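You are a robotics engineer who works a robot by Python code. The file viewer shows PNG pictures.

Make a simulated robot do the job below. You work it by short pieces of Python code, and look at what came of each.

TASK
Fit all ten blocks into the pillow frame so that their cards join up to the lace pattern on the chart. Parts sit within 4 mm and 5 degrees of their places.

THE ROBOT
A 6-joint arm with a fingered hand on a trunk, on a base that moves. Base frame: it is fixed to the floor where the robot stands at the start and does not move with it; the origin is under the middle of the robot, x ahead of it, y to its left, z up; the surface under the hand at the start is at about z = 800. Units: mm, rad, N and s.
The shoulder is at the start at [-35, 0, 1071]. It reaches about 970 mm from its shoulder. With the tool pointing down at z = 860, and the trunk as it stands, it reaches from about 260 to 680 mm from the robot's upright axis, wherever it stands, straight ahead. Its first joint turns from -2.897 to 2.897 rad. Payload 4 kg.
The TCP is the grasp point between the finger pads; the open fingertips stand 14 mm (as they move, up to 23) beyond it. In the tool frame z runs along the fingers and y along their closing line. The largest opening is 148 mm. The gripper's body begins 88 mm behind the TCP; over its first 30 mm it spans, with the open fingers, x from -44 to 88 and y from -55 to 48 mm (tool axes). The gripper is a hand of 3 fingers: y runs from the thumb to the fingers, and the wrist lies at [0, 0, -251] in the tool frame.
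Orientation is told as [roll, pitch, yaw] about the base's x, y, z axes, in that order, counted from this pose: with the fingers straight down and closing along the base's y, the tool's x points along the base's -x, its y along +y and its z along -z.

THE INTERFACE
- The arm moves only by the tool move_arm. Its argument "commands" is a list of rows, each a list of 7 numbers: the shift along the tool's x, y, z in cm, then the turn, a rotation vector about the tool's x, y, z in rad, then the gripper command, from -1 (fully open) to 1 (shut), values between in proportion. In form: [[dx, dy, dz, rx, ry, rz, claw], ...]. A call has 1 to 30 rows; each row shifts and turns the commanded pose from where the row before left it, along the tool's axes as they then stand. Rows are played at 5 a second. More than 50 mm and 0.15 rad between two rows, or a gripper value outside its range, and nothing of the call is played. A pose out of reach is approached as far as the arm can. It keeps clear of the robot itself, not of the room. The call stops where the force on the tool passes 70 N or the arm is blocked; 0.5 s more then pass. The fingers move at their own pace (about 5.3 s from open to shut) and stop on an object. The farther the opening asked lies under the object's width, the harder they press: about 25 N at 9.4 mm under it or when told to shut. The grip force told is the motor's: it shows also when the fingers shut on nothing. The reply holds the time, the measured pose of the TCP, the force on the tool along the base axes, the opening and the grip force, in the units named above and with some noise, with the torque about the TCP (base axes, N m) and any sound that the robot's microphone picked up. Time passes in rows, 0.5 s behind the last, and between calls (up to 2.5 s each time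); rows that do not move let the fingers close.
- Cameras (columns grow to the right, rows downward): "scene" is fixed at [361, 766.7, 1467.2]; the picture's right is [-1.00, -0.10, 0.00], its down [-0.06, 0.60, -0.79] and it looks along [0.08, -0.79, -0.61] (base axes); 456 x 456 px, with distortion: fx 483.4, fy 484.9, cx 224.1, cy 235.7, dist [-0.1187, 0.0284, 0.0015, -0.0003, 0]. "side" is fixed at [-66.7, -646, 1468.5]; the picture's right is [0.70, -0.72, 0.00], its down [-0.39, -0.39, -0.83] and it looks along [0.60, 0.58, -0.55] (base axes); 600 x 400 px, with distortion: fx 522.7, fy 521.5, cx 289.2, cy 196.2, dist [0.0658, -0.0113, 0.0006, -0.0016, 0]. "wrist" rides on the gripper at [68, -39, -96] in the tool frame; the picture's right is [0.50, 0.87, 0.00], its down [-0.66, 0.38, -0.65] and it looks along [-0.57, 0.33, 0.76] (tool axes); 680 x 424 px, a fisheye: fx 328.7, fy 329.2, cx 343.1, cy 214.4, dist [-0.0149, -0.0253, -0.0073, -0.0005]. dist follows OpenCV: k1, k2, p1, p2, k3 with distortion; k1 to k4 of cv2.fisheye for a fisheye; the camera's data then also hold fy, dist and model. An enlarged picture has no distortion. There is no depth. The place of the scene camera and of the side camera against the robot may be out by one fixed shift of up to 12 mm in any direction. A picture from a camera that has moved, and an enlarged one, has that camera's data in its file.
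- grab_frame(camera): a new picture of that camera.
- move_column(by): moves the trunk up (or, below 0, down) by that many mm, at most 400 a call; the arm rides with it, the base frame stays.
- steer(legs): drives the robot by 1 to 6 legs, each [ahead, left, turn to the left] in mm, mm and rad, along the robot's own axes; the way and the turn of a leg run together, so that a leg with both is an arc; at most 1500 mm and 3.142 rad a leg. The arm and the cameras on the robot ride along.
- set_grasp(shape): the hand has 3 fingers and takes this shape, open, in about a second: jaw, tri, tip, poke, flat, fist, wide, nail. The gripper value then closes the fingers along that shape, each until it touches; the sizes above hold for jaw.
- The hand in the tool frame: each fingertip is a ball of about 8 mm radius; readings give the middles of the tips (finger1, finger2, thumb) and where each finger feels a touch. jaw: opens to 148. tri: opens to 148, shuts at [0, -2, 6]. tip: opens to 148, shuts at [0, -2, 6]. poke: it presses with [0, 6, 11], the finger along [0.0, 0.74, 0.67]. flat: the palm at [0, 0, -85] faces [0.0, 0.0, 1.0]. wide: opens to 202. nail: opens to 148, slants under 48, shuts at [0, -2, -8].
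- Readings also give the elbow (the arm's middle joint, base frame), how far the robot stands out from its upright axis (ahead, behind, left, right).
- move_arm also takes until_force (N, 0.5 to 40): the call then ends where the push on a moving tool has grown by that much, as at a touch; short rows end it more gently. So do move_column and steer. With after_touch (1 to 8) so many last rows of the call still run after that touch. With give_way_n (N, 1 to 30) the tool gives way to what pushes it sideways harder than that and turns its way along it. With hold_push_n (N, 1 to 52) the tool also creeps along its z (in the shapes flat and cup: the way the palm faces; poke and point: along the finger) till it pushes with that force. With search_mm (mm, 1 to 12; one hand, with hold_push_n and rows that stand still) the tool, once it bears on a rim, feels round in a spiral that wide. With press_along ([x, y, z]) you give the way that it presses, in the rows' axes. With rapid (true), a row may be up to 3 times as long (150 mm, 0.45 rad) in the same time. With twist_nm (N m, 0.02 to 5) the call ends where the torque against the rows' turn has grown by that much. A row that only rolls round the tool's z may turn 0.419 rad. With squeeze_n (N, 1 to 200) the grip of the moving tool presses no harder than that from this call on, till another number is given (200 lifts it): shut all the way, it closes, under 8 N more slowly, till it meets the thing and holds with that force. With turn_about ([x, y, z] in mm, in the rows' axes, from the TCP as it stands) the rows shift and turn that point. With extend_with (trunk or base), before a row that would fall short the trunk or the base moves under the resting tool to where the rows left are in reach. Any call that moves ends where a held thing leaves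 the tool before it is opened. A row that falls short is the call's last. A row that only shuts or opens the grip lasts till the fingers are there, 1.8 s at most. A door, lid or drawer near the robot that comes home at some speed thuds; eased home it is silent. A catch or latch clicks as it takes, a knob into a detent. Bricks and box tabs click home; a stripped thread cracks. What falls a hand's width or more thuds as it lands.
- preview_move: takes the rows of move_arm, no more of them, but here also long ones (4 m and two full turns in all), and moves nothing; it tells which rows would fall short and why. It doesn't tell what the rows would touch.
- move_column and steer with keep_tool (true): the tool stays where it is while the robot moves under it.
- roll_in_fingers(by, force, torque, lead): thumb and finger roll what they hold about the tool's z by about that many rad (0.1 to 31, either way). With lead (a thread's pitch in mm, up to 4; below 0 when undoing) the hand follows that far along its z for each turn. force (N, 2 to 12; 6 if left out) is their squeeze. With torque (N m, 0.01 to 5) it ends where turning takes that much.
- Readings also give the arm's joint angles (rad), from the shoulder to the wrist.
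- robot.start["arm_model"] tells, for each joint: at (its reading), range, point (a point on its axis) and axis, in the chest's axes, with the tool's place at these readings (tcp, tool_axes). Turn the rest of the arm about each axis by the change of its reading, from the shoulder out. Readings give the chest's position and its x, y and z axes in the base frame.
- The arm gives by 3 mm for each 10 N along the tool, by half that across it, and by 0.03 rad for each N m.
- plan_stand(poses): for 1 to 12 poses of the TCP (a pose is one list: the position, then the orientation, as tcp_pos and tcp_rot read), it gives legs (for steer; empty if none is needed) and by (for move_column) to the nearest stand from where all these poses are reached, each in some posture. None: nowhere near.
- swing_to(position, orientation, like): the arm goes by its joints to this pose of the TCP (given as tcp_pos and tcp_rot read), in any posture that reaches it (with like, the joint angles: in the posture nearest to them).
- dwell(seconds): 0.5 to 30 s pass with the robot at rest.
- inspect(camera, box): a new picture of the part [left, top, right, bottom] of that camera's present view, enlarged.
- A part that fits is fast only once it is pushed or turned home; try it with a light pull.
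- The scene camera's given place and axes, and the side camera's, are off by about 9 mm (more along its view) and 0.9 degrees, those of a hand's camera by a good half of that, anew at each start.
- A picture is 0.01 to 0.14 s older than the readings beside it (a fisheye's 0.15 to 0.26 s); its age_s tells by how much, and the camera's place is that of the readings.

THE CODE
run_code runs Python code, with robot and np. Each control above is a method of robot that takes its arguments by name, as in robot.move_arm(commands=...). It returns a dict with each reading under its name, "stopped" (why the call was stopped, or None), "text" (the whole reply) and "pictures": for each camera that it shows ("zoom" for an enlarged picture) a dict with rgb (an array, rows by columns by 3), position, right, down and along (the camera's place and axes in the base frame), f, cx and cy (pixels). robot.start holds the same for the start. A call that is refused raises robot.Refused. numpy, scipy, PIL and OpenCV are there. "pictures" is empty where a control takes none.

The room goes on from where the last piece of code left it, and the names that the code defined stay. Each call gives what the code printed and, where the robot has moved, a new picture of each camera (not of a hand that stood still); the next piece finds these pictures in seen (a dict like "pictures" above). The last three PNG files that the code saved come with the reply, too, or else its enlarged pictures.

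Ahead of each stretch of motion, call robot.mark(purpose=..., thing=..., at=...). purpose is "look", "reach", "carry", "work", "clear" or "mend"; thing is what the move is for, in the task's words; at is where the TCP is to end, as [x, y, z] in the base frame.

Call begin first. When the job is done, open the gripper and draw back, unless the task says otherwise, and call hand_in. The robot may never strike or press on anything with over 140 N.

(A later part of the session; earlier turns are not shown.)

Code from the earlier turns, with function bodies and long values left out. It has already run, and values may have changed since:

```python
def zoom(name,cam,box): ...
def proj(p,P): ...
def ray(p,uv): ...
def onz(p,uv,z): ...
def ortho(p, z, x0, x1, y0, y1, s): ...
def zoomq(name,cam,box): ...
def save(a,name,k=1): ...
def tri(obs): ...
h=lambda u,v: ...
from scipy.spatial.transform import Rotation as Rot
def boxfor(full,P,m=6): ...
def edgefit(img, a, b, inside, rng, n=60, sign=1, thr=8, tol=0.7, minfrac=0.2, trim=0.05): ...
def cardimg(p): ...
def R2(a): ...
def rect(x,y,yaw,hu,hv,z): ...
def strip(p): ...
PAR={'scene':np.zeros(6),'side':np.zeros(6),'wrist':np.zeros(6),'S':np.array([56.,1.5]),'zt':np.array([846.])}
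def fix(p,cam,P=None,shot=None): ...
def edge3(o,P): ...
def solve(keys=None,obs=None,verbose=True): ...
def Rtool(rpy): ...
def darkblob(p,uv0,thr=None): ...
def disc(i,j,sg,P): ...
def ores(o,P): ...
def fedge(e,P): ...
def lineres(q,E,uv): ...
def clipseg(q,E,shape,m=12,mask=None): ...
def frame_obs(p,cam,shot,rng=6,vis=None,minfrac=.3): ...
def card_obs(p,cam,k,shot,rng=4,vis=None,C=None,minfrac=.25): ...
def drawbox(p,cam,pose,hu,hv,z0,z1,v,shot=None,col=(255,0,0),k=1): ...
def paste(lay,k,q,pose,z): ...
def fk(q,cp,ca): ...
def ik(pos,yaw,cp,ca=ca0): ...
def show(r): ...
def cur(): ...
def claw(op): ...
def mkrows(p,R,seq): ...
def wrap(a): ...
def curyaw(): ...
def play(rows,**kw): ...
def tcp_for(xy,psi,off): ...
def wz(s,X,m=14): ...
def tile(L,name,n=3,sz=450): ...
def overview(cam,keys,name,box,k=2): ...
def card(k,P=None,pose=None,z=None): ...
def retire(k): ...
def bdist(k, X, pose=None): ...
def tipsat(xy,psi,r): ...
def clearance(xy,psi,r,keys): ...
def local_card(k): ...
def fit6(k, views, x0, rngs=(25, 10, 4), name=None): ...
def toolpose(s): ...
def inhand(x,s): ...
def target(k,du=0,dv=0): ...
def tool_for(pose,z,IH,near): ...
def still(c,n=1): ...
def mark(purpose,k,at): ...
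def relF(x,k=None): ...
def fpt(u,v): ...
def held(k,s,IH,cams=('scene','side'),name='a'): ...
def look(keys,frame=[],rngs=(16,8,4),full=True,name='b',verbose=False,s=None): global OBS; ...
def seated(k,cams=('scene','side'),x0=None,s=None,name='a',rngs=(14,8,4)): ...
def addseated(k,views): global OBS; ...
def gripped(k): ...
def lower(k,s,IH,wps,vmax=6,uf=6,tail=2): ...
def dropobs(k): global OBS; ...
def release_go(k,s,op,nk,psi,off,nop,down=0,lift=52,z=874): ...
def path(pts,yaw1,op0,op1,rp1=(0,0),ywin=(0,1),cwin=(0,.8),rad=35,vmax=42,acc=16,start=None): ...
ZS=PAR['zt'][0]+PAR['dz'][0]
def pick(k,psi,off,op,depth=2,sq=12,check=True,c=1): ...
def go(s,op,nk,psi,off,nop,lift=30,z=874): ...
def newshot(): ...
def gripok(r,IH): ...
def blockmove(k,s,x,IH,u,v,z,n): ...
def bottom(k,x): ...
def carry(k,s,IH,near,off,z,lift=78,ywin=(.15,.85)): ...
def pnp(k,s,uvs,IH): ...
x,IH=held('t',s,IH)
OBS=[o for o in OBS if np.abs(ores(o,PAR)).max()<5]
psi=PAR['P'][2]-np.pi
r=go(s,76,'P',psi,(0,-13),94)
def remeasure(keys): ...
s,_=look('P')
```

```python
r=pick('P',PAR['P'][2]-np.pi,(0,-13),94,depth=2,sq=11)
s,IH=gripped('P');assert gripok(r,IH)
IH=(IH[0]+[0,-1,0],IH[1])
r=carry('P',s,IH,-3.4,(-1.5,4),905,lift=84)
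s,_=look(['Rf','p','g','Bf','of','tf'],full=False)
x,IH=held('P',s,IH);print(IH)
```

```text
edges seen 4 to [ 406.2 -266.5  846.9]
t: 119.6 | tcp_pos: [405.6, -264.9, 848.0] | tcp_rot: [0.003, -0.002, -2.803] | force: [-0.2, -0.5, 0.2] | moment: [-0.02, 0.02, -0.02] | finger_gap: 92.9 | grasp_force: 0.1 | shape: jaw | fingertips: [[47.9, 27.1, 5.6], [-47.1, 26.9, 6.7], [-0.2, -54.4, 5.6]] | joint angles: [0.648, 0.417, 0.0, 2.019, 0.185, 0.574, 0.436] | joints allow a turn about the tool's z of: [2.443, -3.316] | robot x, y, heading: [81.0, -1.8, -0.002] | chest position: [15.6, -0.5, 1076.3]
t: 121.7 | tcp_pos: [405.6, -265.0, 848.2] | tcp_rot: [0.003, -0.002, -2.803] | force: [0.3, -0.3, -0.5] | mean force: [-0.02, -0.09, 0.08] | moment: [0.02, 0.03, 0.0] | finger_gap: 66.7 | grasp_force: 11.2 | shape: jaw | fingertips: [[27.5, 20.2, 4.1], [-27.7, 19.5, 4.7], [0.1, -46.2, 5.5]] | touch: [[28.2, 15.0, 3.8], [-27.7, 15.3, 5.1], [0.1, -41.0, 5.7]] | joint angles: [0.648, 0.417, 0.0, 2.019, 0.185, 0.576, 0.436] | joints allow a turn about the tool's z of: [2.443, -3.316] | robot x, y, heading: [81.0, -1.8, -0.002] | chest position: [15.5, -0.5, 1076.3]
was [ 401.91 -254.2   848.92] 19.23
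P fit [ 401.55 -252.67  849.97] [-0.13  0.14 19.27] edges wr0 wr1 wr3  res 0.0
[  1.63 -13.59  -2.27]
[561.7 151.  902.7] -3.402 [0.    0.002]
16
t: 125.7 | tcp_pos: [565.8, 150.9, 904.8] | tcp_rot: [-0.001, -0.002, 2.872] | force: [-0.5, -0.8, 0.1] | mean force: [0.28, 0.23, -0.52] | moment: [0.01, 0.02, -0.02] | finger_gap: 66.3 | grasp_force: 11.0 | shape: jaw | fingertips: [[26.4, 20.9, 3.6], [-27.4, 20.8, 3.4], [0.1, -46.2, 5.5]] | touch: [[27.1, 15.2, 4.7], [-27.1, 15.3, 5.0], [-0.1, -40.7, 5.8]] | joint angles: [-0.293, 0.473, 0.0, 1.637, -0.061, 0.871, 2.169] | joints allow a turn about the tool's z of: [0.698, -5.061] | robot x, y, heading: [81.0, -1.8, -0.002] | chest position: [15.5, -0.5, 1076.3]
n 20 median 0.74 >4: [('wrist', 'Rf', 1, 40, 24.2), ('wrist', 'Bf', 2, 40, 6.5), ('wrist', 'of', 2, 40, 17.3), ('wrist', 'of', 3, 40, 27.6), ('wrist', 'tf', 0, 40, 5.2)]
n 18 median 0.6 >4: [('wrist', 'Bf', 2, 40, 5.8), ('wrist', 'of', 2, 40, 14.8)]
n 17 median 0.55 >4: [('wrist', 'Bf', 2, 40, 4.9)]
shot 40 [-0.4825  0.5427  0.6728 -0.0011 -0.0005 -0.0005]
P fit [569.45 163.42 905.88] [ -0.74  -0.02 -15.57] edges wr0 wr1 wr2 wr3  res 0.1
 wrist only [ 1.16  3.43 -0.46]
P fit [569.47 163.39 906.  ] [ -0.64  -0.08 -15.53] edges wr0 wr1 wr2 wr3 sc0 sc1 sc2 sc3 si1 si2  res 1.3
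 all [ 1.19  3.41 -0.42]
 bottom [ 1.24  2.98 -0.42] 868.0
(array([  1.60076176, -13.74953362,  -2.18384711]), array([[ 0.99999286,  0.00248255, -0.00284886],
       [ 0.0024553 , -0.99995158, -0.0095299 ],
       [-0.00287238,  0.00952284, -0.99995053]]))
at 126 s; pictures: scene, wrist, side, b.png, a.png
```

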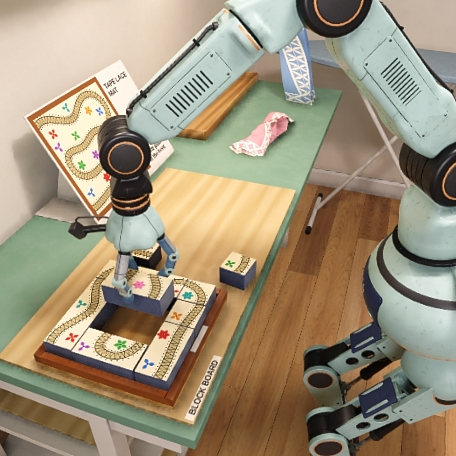

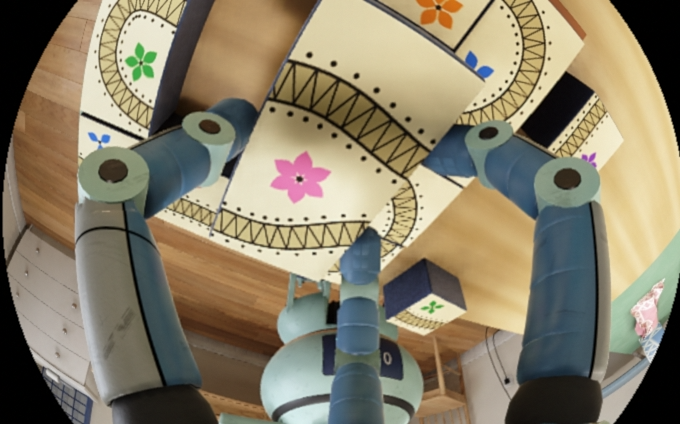

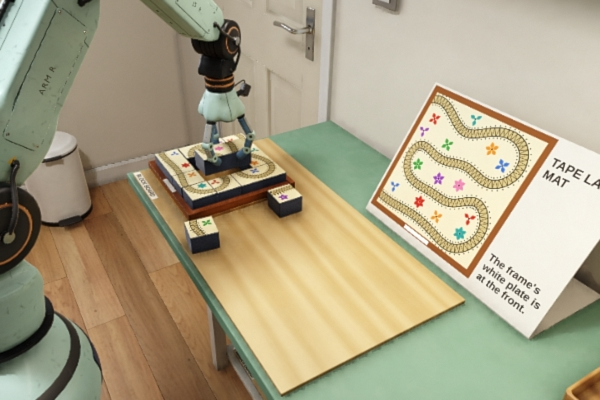

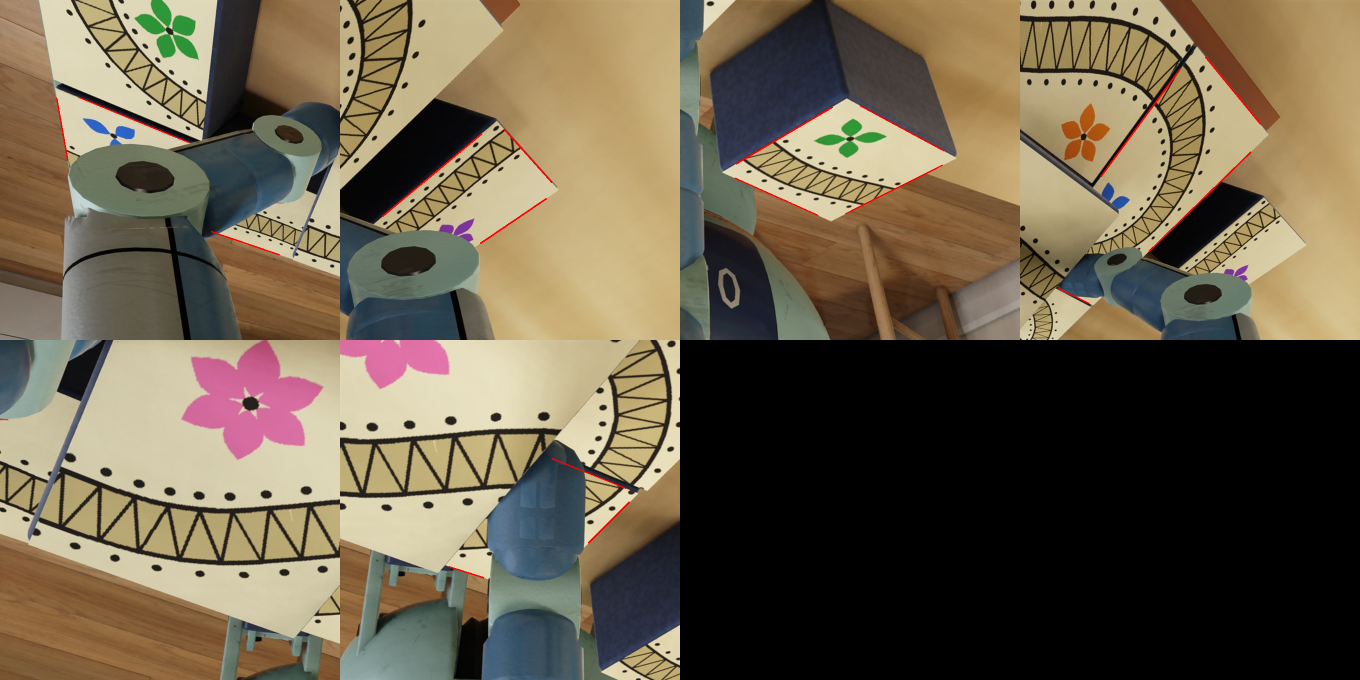

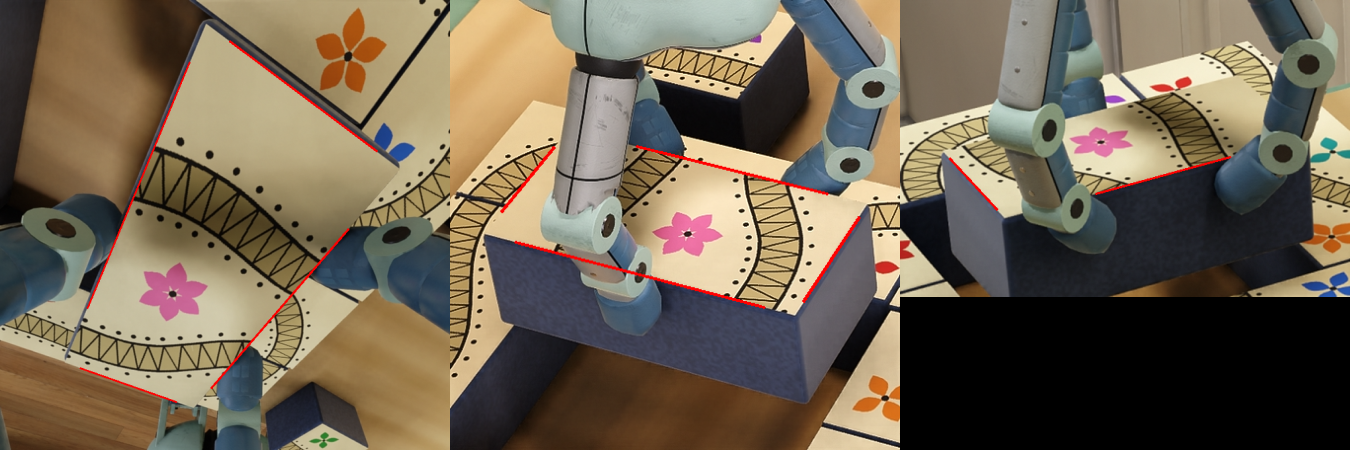

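```python
OBS=[o for o in OBS if o['shot']!=40]
rows,T=blockmove('P',s,x,IH,.1,2,900,2)
r=play(rows+still(1,3))
s,_=look(['Gf','p','g'],full=False)
x,IH=held('P',s,IH);b=bottom('P',x)
if abs(b[0]-.15)<.8 and abs(b[2])<.7:
    r=lower('P',s,IH,[(.1,1.7,892),(.1,-.7,877),(.1,-.9,872)],uf=4,tail=3)
    if r['stopped']: show(robot.dwell(seconds=.5))
    s,_=look(['Gf','p','g'],full=False)
    x,IH=held('P',s,IH)
```

```text
t: 126.7 | tcp_pos: [563.6, 150.4, 898.5] | tcp_rot: [-0.008, -0.004, 2.881] | force: [0.8, -0.9, -0.2] | mean force: [0.29, 0.1, -0.37] | moment: [0.02, 0.0, 0.01] | finger_gap: 66.3 | grasp_force: 11.0 | shape: jaw | fingertips: [[26.4, 20.9, 3.6], [-27.4, 20.8, 3.4], [0.1, -46.2, 5.5]] | touch: [[27.2, 15.7, 3.8], [-27.5, 15.3, 5.0], [-0.4, -41.1, 6.0]] | joint angles: [-0.288, 0.476, 0.0, 1.648, -0.051, 0.853, 2.147] | joints allow a turn about the tool's z of: [0.873, -5.061] | robot x, y, heading: [81.0, -1.8, -0.002] | chest position: [15.5, -0.5, 1076.3]
n 11 median 0.25 >4: []
n 11 median 0.25 >4: []
n 11 median 0.25 >4: []
shot 41 [-0.7458 -0.4589  0.1002  0.0009 -0.0015 -0.0017]
P fit [568.34 162.51 901.36] [  0.26   1.12 -15.08] edges wr0 wr1 wr2 wr3  res 4.9
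 wrist only [0.33 2.27 0.03]
P fit [568.35 162.51 900.53] [ -0.16   0.15 -15.05] edges wr0 wr1 wr3 sc0 sc1 sc2 sc3 si1 si2  res 0.9
 all [0.34 2.27 0.06]
 bottom [0.24 2.16 0.06] 862.5
t: 128.7 | tcp_pos: [562.1, 146.7, 871.7] | tcp_rot: [-0.019, 0.0, 2.882] | force: [0.3, 0.0, 1.2] | mean force: [-0.12, 0.0, 1.54] | moment: [-0.07, 0.04, 0.01] | finger_gap: 66.3 | grasp_force: 11.1 | shape: jaw | fingertips: [[26.4, 20.9, 3.6], [-27.4, 20.8, 3.4], [0.1, -46.2, 5.5]] | touch: [[27.2, 15.4, 4.7], [-27.4, 14.7, 6.1], [-0.1, -41.2, 6.1]] | joint angles: [-0.278, 0.513, 0.0, 1.677, -0.042, 0.778, 2.135] | joints allow a turn about the tool's z of: [0.873, -5.061] | robot x, y, heading: [81.0, -1.8, -0.002] | chest position: [15.4, -0.5, 1076.3]
n 11 median 0.44 >4: []
n 12 median 0.46 >4: [('wrist', 'p', 1, 42, 12.3)]
n 11 median 0.44 >4: []
shot 42 [-0.1344  0.9968  0.4988 -0.0001 -0.0002 -0.0005]
P fit [567.43 159.91 872.72] [  0.21  -0.04 -15.05] edges wr0 wr1 wr2 wr3  res 0.1
 wrist only [ 0.13 -0.48  0.06]
P fit [567.45 159.94 872.8 ] [  0.17   0.   -15.06] edges wr0 wr1 wr2 wr3 sc0 sc1 sc2 sc3 si0 si1 si2 si3  res 1.6
 all [ 0.14 -0.45  0.05]
 bottom [ 0.14 -0.34  0.05] 834.8
at 129 s; pictures: scene, wrist, side, b.png, a.png
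```

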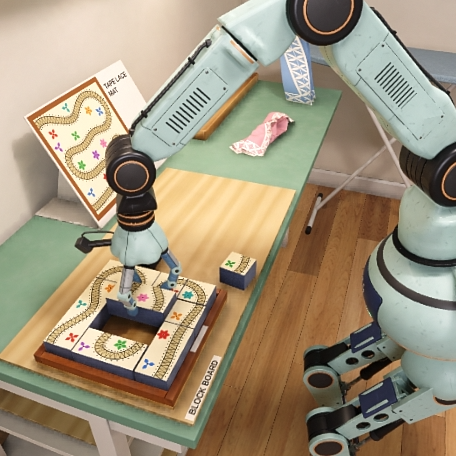

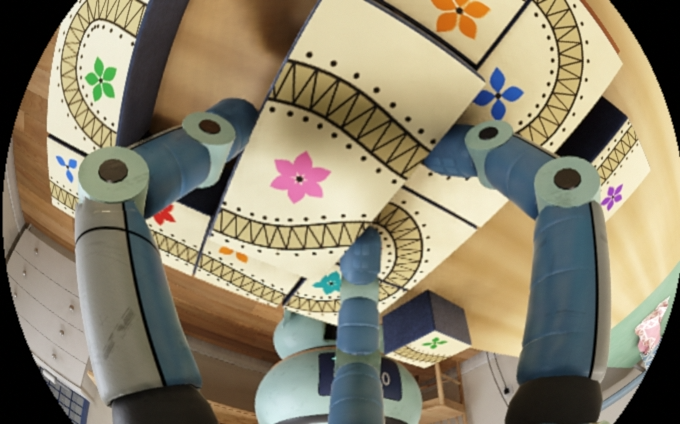

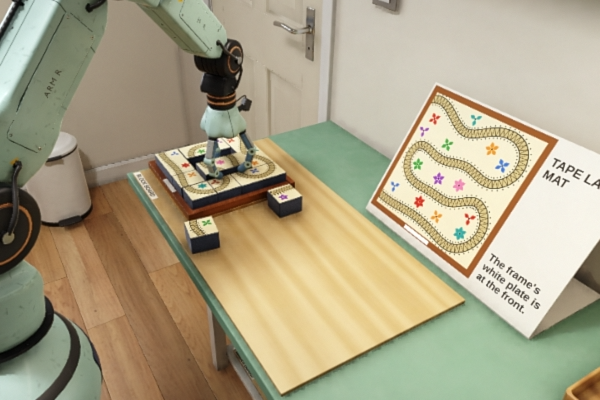

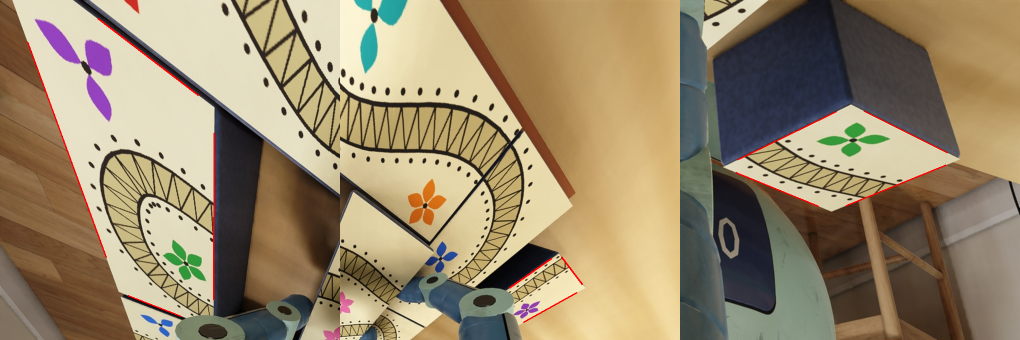

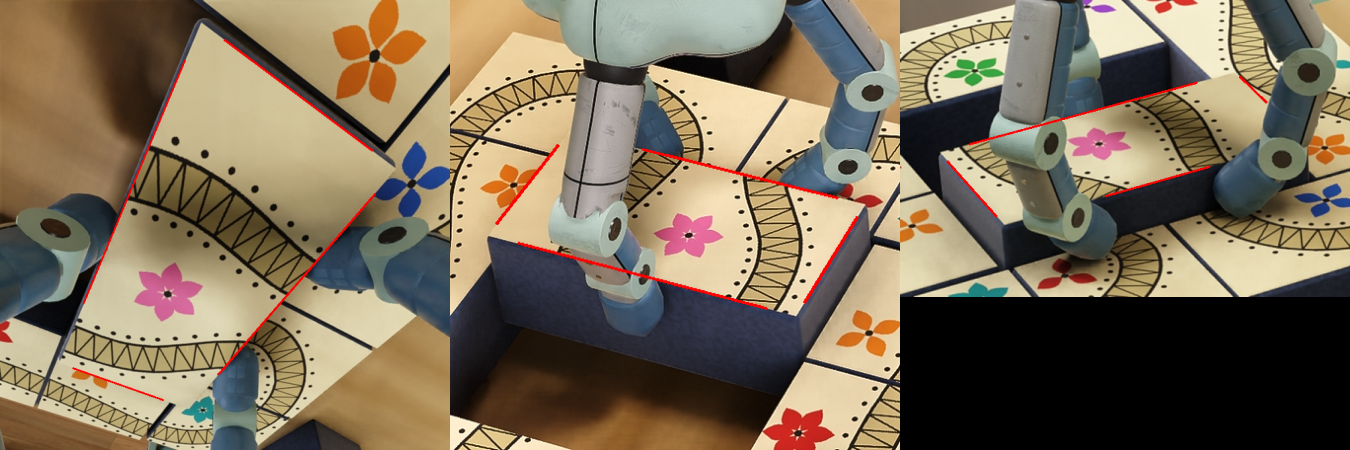

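```python
mark('clear','P',toolpose(s)[0]+[0,0,25])
r=play([[0,0,-.1,0,0,0,claw(90)]]+still(claw(90),3))
s,_=look(['g','p','Gf'],full=False)
x,vw=seated('P',cams=('wrist','scene','side'),s=s,rngs=(12,7,4))
```

```text
t: 130.6 | tcp_pos: [562.3, 147.6, 872.9] | tcp_rot: [-0.018, 0.002, 2.88] | force: [0.9, -0.6, 3.9] | mean force: [-0.91, 0.0, 3.12] | moment: [-0.14, 0.09, 0.0] | finger_gap: 97.7 | grasp_force: 0.1 | shape: jaw | fingertips: [[49.0, 27.1, 5.9], [-51.4, 28.3, 6.0], [0.3, -53.0, 5.3]] | touch: [[48.5, 32.2, 14.9], [-51.1, 32.4, 15.0], -] | joint angles: [-0.279, 0.511, 0.0, 1.679, -0.047, 0.78, 2.14] | joints allow a turn about the tool's z of: [0.873, -5.061] | robot x, y, heading: [81.0, -1.8, -0.002] | chest position: [15.0, -0.6, 1076.3]
n 12 median 0.27 >4: [('wrist', 'p', 1, 43, 33.0)]
n 11 median 0.28 >4: []
n 11 median 0.28 >4: []
shot 43 [-0.882   1.0011  0.3498  0.0005 -0.0004 -0.0009]
P fit [567.26 161.69 856.88] [  0.07  -0.04 -15.17] edges wr0 wr1 wr2 wr3 sc0 sc1 sc2 sc3 si0 si1 si2 si3  res 0.5
  in frame P [-0.5   1.19 -0.06] z 856.88
at 131 s; pictures: scene, wrist, side, b.png, a.png
```

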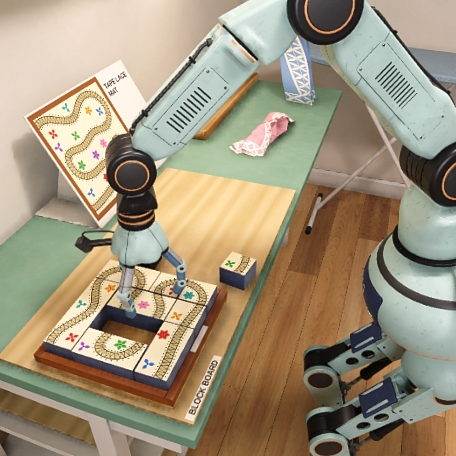

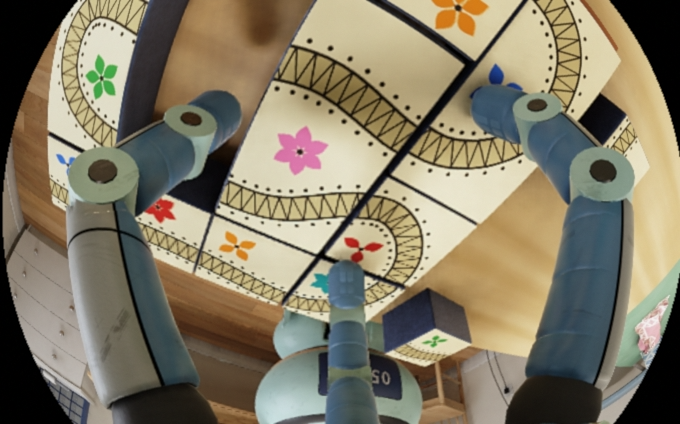

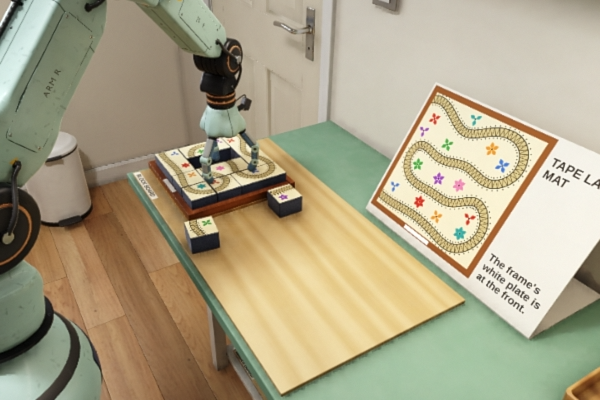

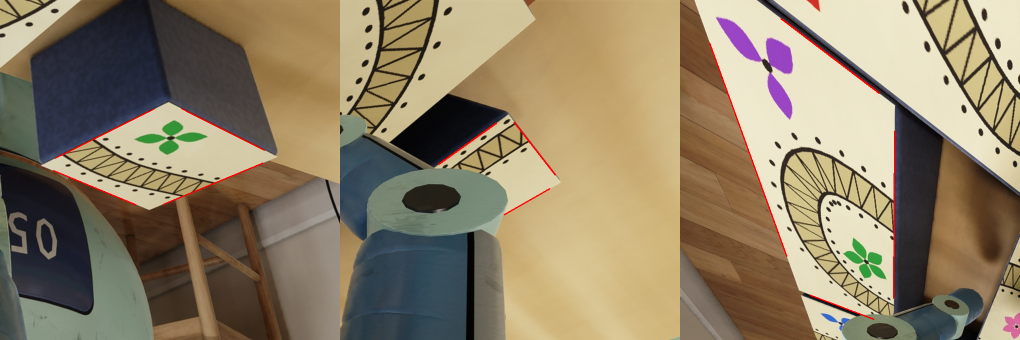

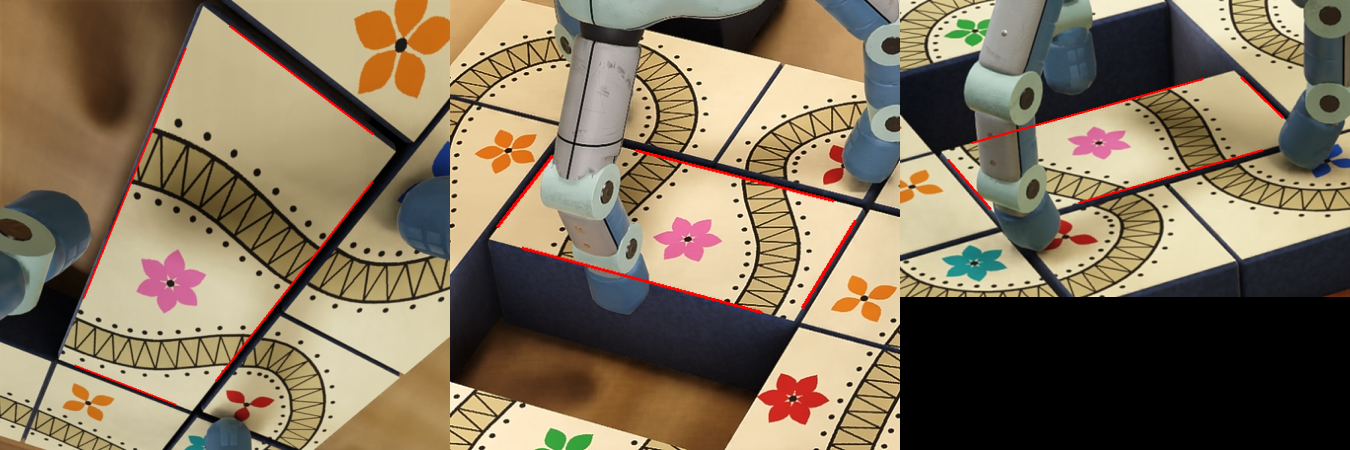

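```python
OBS=[o for o in OBS if np.abs(ores(o,PAR)).max()<5]
p0,R_=toolpose(s);th=np.array([0,-53,5.6]);fi=np.array([[47,27,6],[-47,27,6.]])
uax=np.r_[R2(PAR['F'][2])@[1,0],0];t0_=p0+R_@th;print(relF(np.r_[t0_[:2],0]),t0_[2])
u0=relF(np.r_[t0_[:2],0])[0]
def thumbpose(v,z,a):
    R=Rot.from_rotvec(-uax*a).as_matrix()@R_;X=fpt(u0,v);X[2]=z;T=X-R@th
    print('thumb v,z',v,z,'finger z',(T+fi@R.T)[:,2].round(1));return (T,R,claw(90))
seq=[thumbpose(13.5,869,.04),thumbpose(15.5,864,.12),thumbpose(15.5,856,.21),thumbpose(14,851,.26),thumbpose(10,851,.26),thumbpose(7.5,851,.26),thumbpose(5.5,851,.26)]
mark('work','P',seq[-1][0])
r=play(mkrows(p0,R_,seq)+still(claw(90),2),until_force=3.5)
if r['stopped']: show(robot.dwell(seconds=.5))
s,_=look(['g','p'],full=False)
x,vw=seated('P',cams=('wrist','scene','side'),s=s,rngs=(12,7,4))
p1,R1=toolpose(s);print(relF(np.r_[(p1+R1@th)[:2],0]),(p1+R1@th)[2])
```

```text
[-2.29 10.16 15.11] 866.6395855537313
thumb v,z 13.5 869 finger z [870.7 870.5]
thumb v,z 15.5 864 finger z [872.  871.9]
thumb v,z 15.5 856 finger z [871.2 871. ]
thumb v,z 14 851 finger z [870.1 870. ]
thumb v,z 10 851 finger z [870.1 870. ]
thumb v,z 7.5 851 finger z [870.1 870. ]
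thumb v,z 5.5 851 finger z [870.1 870. ]
t: 132.7 | tcp_pos: [562.6, 144.9, 869.6] | tcp_rot: [0.237, 0.002, 2.88] | force: [0.2, -0.3, -1.0] | mean force: [0.07, 0.23, -0.21] | moment: [-0.03, -0.03, -0.01] | finger_gap: 89.6 | grasp_force: 0.0 | shape: jaw | fingertips: [[46.0, 26.1, 6.0], [-44.8, 26.7, 6.6], [0.3, -53.0, 5.3]] | joint angles: [-0.374, 0.606, 0.0, 1.538, -0.302, 1.004, 2.388] | joints allow a turn about the tool's z of: [0.524, -5.411] | robot x, y, heading: [81.0, -1.8, -0.002] | chest position: [15.5, -0.5, 1076.3]
n 7 median 0.23 >4: []
n 7 median 0.24 >4: []
n 7 median 0.23 >4: []
shot 44 [-1.2122  0.4019  1.0999  0.0015 -0.0002 -0.0031]
P fit [566.84 159.77 856.86] [  0.03  -0.03 -15.14] edges wr0 wr1 wr2 wr3 sc0 sc1 sc2 sc3 si0 si1 si2 si3  res 0.8
  in frame P [-0.41 -0.77 -0.03] z 856.86
[-1.21  5.54 15.11] 850.2691560736022
at 133 s; pictures: scene, wrist, side, b.png, a.png
```

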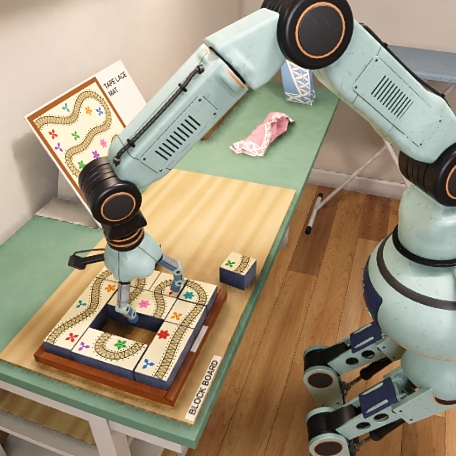

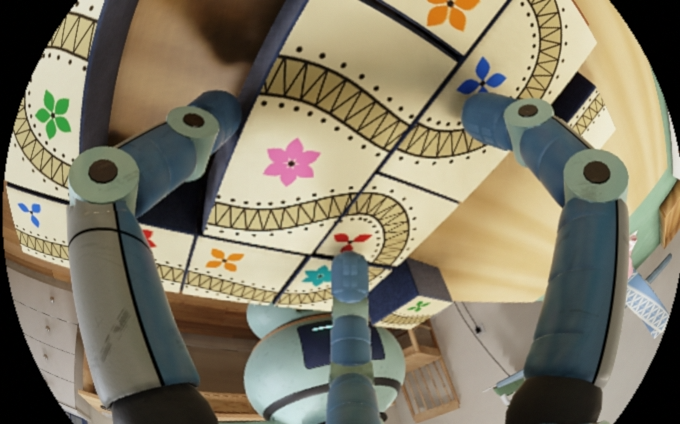

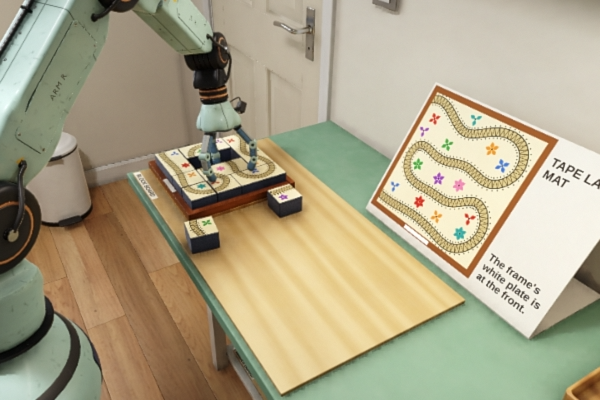

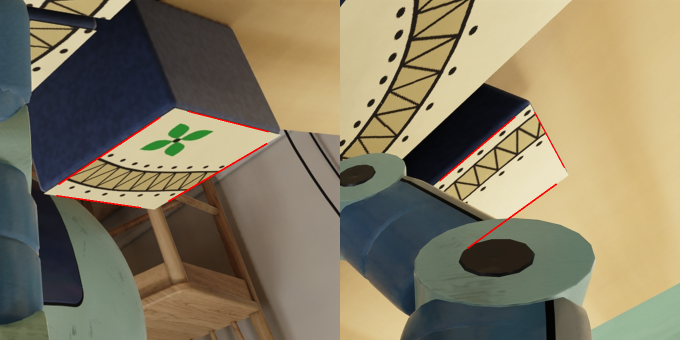

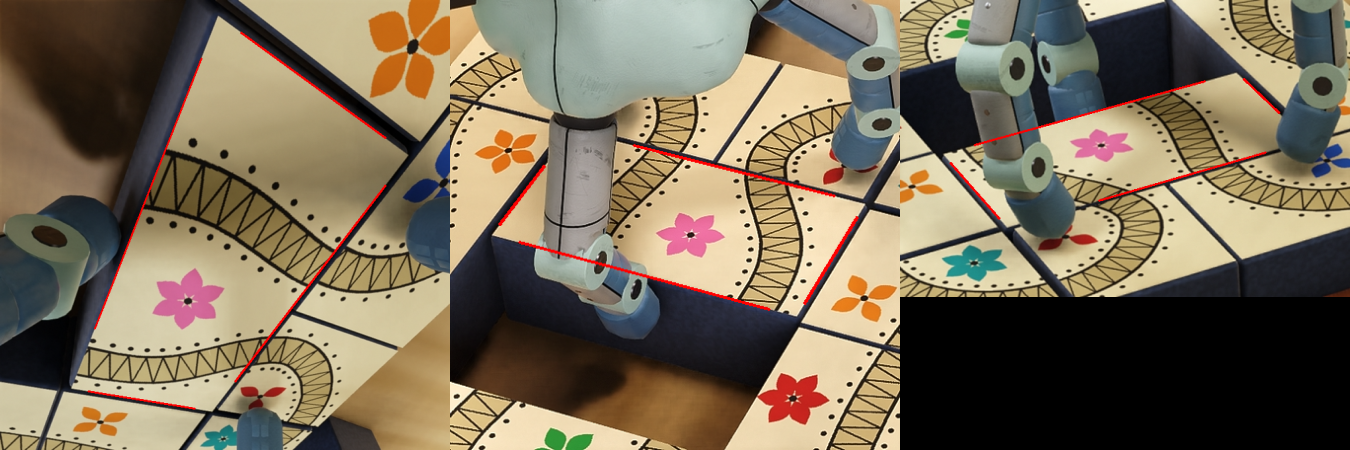

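```python
OBS=[o for o in OBS if np.abs(ores(o,PAR)).max()<5]
psi=PAR['g'][2]-np.pi;clearance(PAR['g'][:2],psi,47.5,['g','tf']);print([relF(np.r_[t[:2],0])[:2] for t in tipsat(PAR['g'][:2],psi,47.5)])
p0,R_=toolpose(s);g=np.r_[PAR['g'][:2],874];mark('reach','g',[*g[:2],848]);dv=np.r_[R2(PAR['F'][2])@[0,6],0]
rows=path([p0+dv+[0,0,42],[g[0],g[1],p0[2]+40],g],psi,90,79,ywin=(.15,.9),cwin=(.25,.8),rad=25,start=(p0,R_))
r=play(rows+still(claw(79),3))
remeasure('LBrtoRGP')
s,_=look('g')
```

```text
tip gaps to g [ 5.4  5.4 11.7]
  tip gaps to tf [105.  108.8  29. ]
[array([ -89.96, -224.7 ]), array([-171.23, -211.92]), array([-119.52, -147.92])]
t: 135.2 | tcp_pos: [401.2, 35.0, 875.9] | tcp_rot: [0.005, -0.005, 2.724] | force: [-0.3, -0.4, 0.0] | mean force: [-0.15, 0.33, -0.14] | moment: [0.0, -0.02, -0.01] | finger_gap: 78.8 | grasp_force: 0.1 | shape: jaw | fingertips: [[40.4, 23.0, 5.9], [-41.1, 23.4, 6.3], [-0.4, -47.4, 6.2]] | joint angles: [-0.101, 0.168, 0.0, 2.302, -0.04, 0.508, 2.122] | joints allow a turn about the tool's z of: [0.873, -5.061] | robot x, y, heading: [81.0, -1.8, -0.002] | chest position: [15.5, -0.5, 1076.3]
L fit [664.49 191.64 856.89] [  0.04  -0.05 -15.1 ] edges sc0 sc1 sc2 sc3 si0 si1 si2 si3  res 0.4
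  in frame L [ 0.59 -1.2   0.01] z 856.89
B fit [607.8   90.28 856.92] [  0.07  -0.03 -15.1 ] edges sc0 sc1 sc2 sc3 si0 si1 si2 si3  res 0.9
  in frame B [ 0.6  -0.53  0.01] z 856.92
r fit [526.42 112.51 856.83] [ -0.02  -0.1  -15.11] edges sc0 sc1 sc2 sc3 si0 si1 si2 si3  res 1.8
  in frame r [ 1.21 -0.28 -0.01] z 856.83
t fit [472.2  127.69 856.93] [ -0.    -0.02 -15.09] edges sc1 sc3 si1  res 0.0
  in frame t [1.56 0.24 0.02] z 856.93
o fit [485.37 183.78 856.91] [  0.02  -0.   -15.24] edges sc0 sc1 sc2 sc3  res 0.1
  in frame o [-0.34  1.17 -0.13] z 856.91
R fit [507.23 265.33 856.92] [ -0.    -0.09 -15.11] edges sc0 sc1 sc2 sc3 si2 si3  res 0.4
  in frame R [-0.5   0.62  0.  ] z 856.92
G fit [597.78 270.12 856.91] [  0.    -0.05 -15.07] edges sc0 sc1 sc2 sc3 si0 si3  res 0.6
  in frame G [0.7  0.53 0.04] z 856.91
P fit [566.76 159.58 856.93] [  0.05   0.01 -15.17] edges sc0 sc1 sc2 sc3 si0 si1 si3  res 0.6
  in frame P [-0.43 -0.97 -0.06] z 856.93
n 4 median 0.14 >4: []
n 4 median 0.16 >4: []
n 4 median 0.15 >4: []
n 451 median 0.29 >4: []
shot 45 [-0.1674  1.7589 -0.1553  0.0003 -0.0001 -0.0005]
at 135 s; pictures: scene, wrist, side, b.png
```

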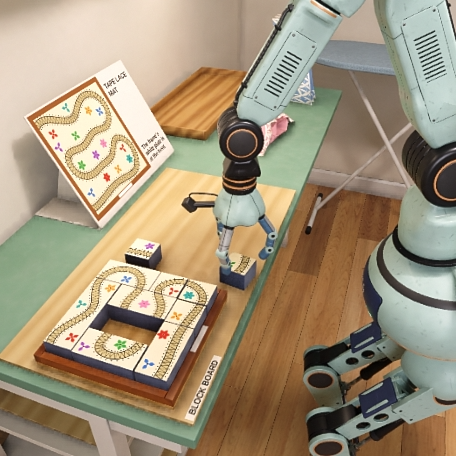

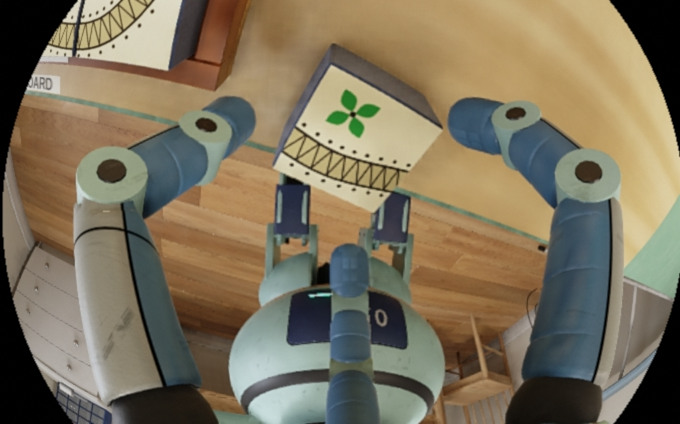

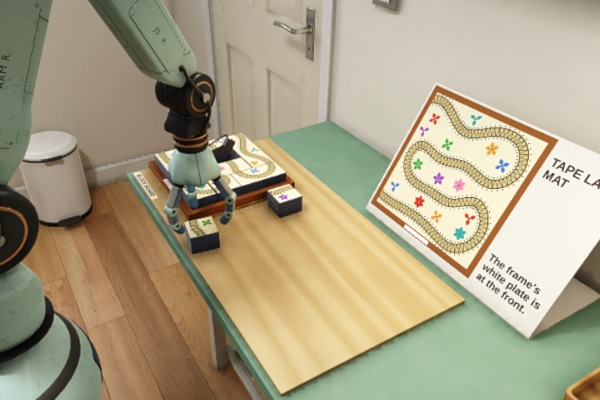

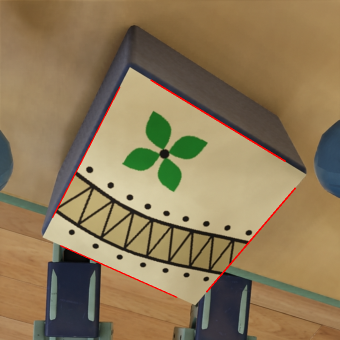

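```python
ZS=PAR['zt'][0]+PAR['dz'][0]
r=pick('g',PAR['g'][2]-np.pi,(0,0),79,depth=1,sq=8)
s,IH=gripped('g');assert gripok(r,IH)
IH=(IH[0]+[0,1.5,0],IH[1])
r=carry('g',s,IH,-3.4,(-5,-1),906,lift=84)
s,_=look(['Rf','Bf','tf','p'],full=False)
x,IH=held('g',s,IH);print(IH)
```

```text
edges seen 4 to [401.5  32.7 847.9]
t: 136.9 | tcp_pos: [402.1, 32.1, 847.8] | tcp_rot: [0.001, 0.003, 2.724] | force: [0.1, -0.8, -0.7] | moment: [0.02, 0.01, 0.0] | finger_gap: 78.8 | grasp_force: 0.1 | shape: jaw | fingertips: [[40.4, 23.0, 5.9], [-41.1, 23.4, 6.3], [-0.4, -47.4, 6.2]] | joint angles: [-0.094, 0.237, 0.0, 2.318, -0.045, 0.414, 2.122] | joints allow a turn about the tool's z of: [0.873, -5.061] | robot x, y, heading: [81.0, -1.8, -0.002] | chest position: [15.5, -0.5, 1076.3]
t: 138.4 | tcp_pos: [402.2, 32.1, 847.7] | tcp_rot: [0.001, 0.003, 2.724] | force: [-0.2, -0.6, 0.4] | mean force: [0.09, 0.03, 0.01] | moment: [0.03, -0.02, -0.01] | finger_gap: 57.2 | grasp_force: 7.8 | shape: jaw | fingertips: [[33.9, 17.9, 6.1], [-32.7, 18.1, 6.1], [-0.5, -32.7, 5.4]] | touch: [[28.6, 17.7, 5.2], [-27.6, 17.8, 6.3], [-0.7, -27.2, 4.5]] | joint angles: [-0.094, 0.237, 0.0, 2.318, -0.045, 0.414, 2.122] | joints allow a turn about the tool's z of: [0.873, -5.061] | robot x, y, heading: [81.0, -1.8, -0.002] | chest position: [15.5, -0.5, 1076.3]
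was [401.51  32.66 848.89] -24.06
g fit [402.76  33.09 849.  ] [  0.41   0.07 -23.6 ] edges wr0 wr1 wr2 wr3  res 0.1
[ 0.19  0.15 -1.46]
[604.7 209.6 904.5] -3.409 [0.009 0.004]
11
t: 141.3 | tcp_pos: [606.0, 207.1, 906.6] | tcp_rot: [0.003, 0.001, 2.87] | force: [-0.2, 0.7, -0.3] | mean force: [0.3, 0.06, -0.53] | moment: [0.02, -0.02, 0.01] | finger_gap: 57.2 | grasp_force: 8.1 | shape: jaw | fingertips: [[33.9, 17.9, 6.1], [-32.7, 18.1, 6.1], [-0.5, -32.7, 5.4]] | touch: [[28.3, 17.8, 5.6], [-28.5, 17.8, 6.1], [-0.9, -27.7, 5.4]] | joint angles: [-0.37, 0.607, 0.0, 1.382, -0.079, 0.995, 2.25] | joints allow a turn about the tool's z of: [0.698, -5.236] | robot x, y, heading: [81.0, -1.8, -0.002] | chest position: [15.5, -0.5, 1076.3]
n 12 median 0.44 >4: [('wrist', 'tf', 0, 47, 13.2)]
n 12 median 0.4 >4: [('wrist', 'tf', 0, 47, 13.4)]
n 11 median 0.3 >4: []
shot 47 [-0.0468  0.0526 -0.8504  0.0008  0.0006 -0.0003]
g fit [605.58 206.29 908.3 ] [  0.66   0.02 -15.46] edges wr0 wr1 wr2 wr3  res 0.4
 wrist only [-3.47 -2.37 -0.35]
g fit [605.51 206.24 908.18] [  0.52   0.1  -15.39] edges wr0 wr1 wr2 wr3 sc0 sc1 sc2 sc3 si1 si2 si3  res 0.8
 all [-3.53 -2.44 -0.28]
 bottom [-3.59 -2.09 -0.28] 870.2
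(array([ 0.14076877,  0.17567003, -1.98796941]), array([[ 0.9999877 , -0.00267777,  0.00417499],
       [-0.00273782, -0.99989191,  0.01444547],
       [ 0.00413586, -0.01445672, -0.99988694]]))
at 141 s; pictures: scene, wrist, side, b.png, a.png
```

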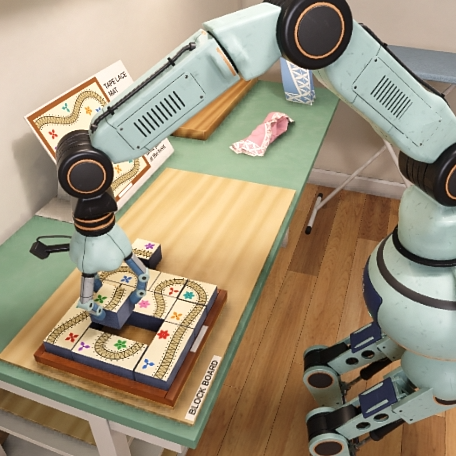

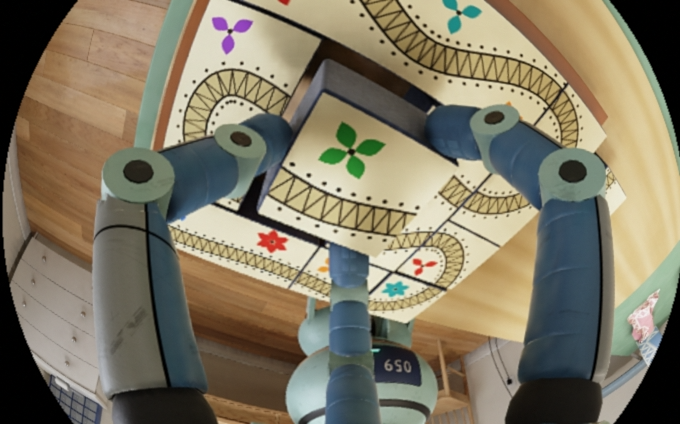

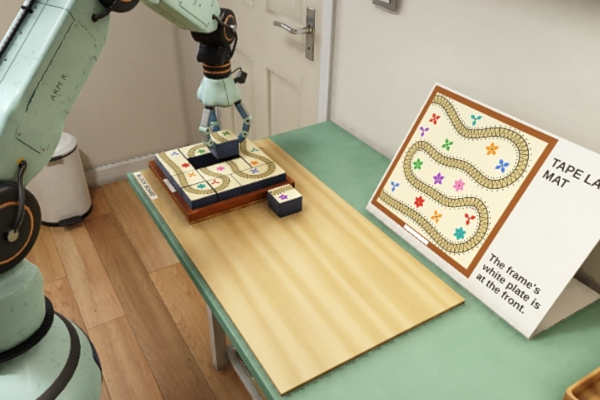

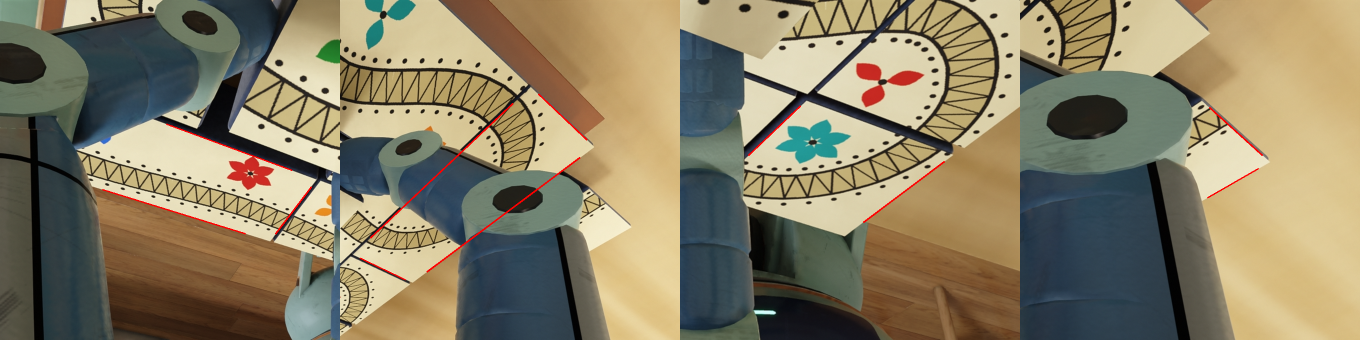

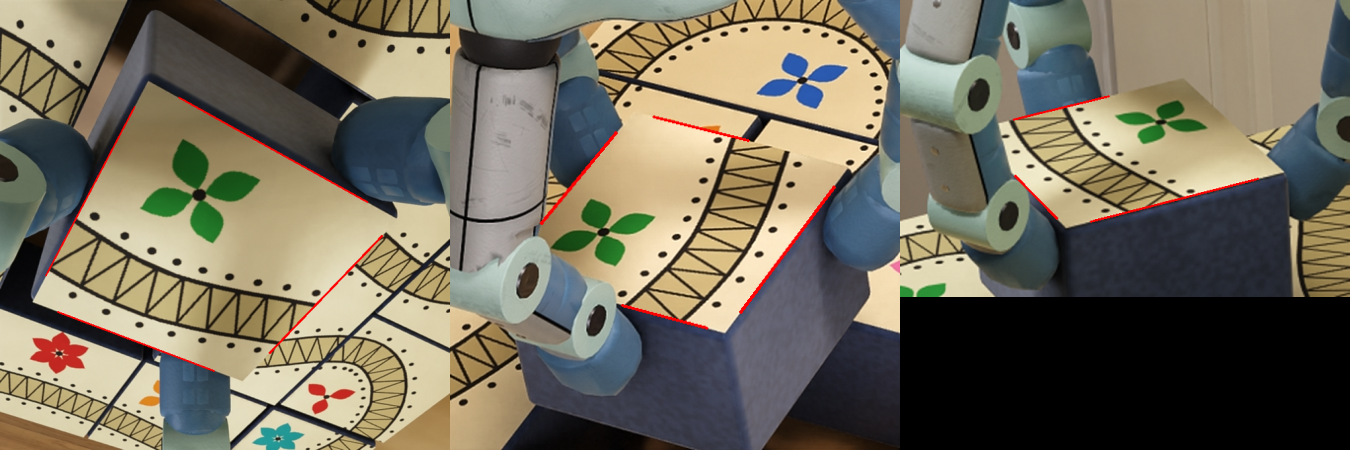

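```python
OBS=[o for o in OBS if o['shot']!=47]
rows,T=blockmove('g',s,x,IH,-2,-.3,900,2)
r=play(rows+still(1,3))
s,_=look(['Rf','Bf','Lf'],full=False,rngs=(12,6,4))
x,IH=held('g',s,IH);b=bottom('g',x)
if abs(b[1]+.2)<.9 and abs(b[2])<.9 and b[0]<.3:
    r=lower('g',s,IH,[(-1.5,-.2,892),(1.2,-.2,879),(1.5,-.2,874)],uf=3,tail=3)
    if r['stopped']: show(robot.dwell(seconds=.5))
    s,_=look(['Rf','Bf','Lf'],full=False,rngs=(12,6,4))
    x,IH=held('g',s,IH)
```

```text
t: 142.4 | tcp_pos: [607.2, 208.4, 898.2] | tcp_rot: [0.013, 0.005, 2.869] | force: [-0.4, -0.8, -1.4] | mean force: [-0.09, -0.01, -0.08] | moment: [-0.01, 0.02, 0.0] | finger_gap: 57.2 | grasp_force: 8.1 | shape: jaw | fingertips: [[33.9, 17.9, 6.1], [-32.7, 18.1, 6.1], [-0.5, -32.7, 5.4]] | touch: [[28.0, 18.2, 6.4], [-29.0, 18.8, 5.8], [-0.9, -26.6, 4.9]] | joint angles: [-0.372, 0.627, 0.0, 1.372, -0.089, 0.99, 2.258] | joints allow a turn about the tool's z of: [0.698, -5.236] | robot x, y, heading: [81.0, -1.8, -0.002] | chest position: [15.5, -0.5, 1076.3]
n 12 median 0.32 >4: [('wrist', 'Rf', 3, 48, 11.3)]
n 12 median 0.34 >4: [('wrist', 'Rf', 3, 48, 9.7)]
n 12 median 0.35 >4: [('wrist', 'Rf', 3, 48, 6.2)]
shot 48 [ 0.281   0.0367  0.7089  0.0006 -0.0003 -0.0012]
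g fit [607.99 207.06 899.86] [  0.1   -0.09 -15.43] edges wr0 wr1 wr2 wr3  res 0.1
 wrist only [-1.35 -0.99 -0.32]
g fit [607.99 207.09 899.83] [  0.06  -0.11 -15.43] edges wr0 wr1 wr2 wr3 sc0 sc1 sc2 sc3 si1 si2 si3  res 1.2
 all [-1.35 -0.96 -0.33]
 bottom [-1.28 -0.93 -0.33] 861.8
t: 144.5 | tcp_pos: [610.4, 209.6, 873.2] | tcp_rot: [0.01, 0.004, 2.877] | force: [-0.4, -0.2, 0.5] | mean force: [-1.06, 0.21, 0.73] | moment: [0.0, 0.04, -0.01] | finger_gap: 55.3 | grasp_force: 7.7 | shape: jaw | fingertips: [[33.5, 18.6, 5.5], [-33.0, 18.7, 5.3], [0.0, -32.5, 6.1]] | touch: [[28.0, 19.0, 5.9], [-27.6, 19.0, 5.5], [-0.1, -26.5, 6.5]] | joint angles: [-0.368, 0.67, 0.0, 1.37, -0.091, 0.946, 2.251] | joints allow a turn about the tool's z of: [0.698, -5.236] | robot x, y, heading: [81.0, -1.8, -0.002] | chest position: [15.4, -0.5, 1076.3] | stopped in row 8: the force on the tool changed by as much as was asked; the commanded pose now lies on the row's line, as far along as the tool got
t: 145.0 | tcp_pos: [610.4, 209.6, 873.2] | tcp_rot: [0.012, 0.004, 2.877] | force: [-0.5, -0.7, 0.1] | mean force: [-0.68, 0.32, 0.0] | moment: [-0.03, -0.03, -0.02] | finger_gap: 55.3 | grasp_force: 7.9 | shape: jaw | fingertips: [[33.5, 18.6, 5.5], [-33.0, 18.7, 5.3], [0.0, -32.5, 6.1]] | touch: [[28.6, 19.2, 6.4], [-27.4, 18.7, 5.6], [0.3, -26.7, 6.0]] | joint angles: [-0.368, 0.67, 0.0, 1.37, -0.091, 0.946, 2.251] | robot x, y, heading: [81.0, -1.8, -0.002] | chest position: [15.4, -0.5, 1076.3]
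n 11 median 0.44 >4: []
n 11 median 0.37 >4: []
n 11 median 0.41 >4: []
shot 49 [ 1.4217  0.1766 -0.7385  0.0003 -0.0009 -0.0014]
g fit [610.88 207.91 873.46] [ -0.77  -0.08 -15.09] edges wr0 wr1 wr2 wr3  res 0.4
 wrist only [1.22 0.58 0.02]
g fit [610.9  207.99 873.49] [ -0.96  -0.06 -15.06] edges wr0 wr1 wr2 wr3 sc0 sc1 sc2 sc3 si0 si1 si2 si3  res 1.6
 all [1.22 0.66 0.05]
 bottom [1.26 0.02 0.05] 835.5
at 145 s; pictures: scene, wrist, side, b.png, a.png
```

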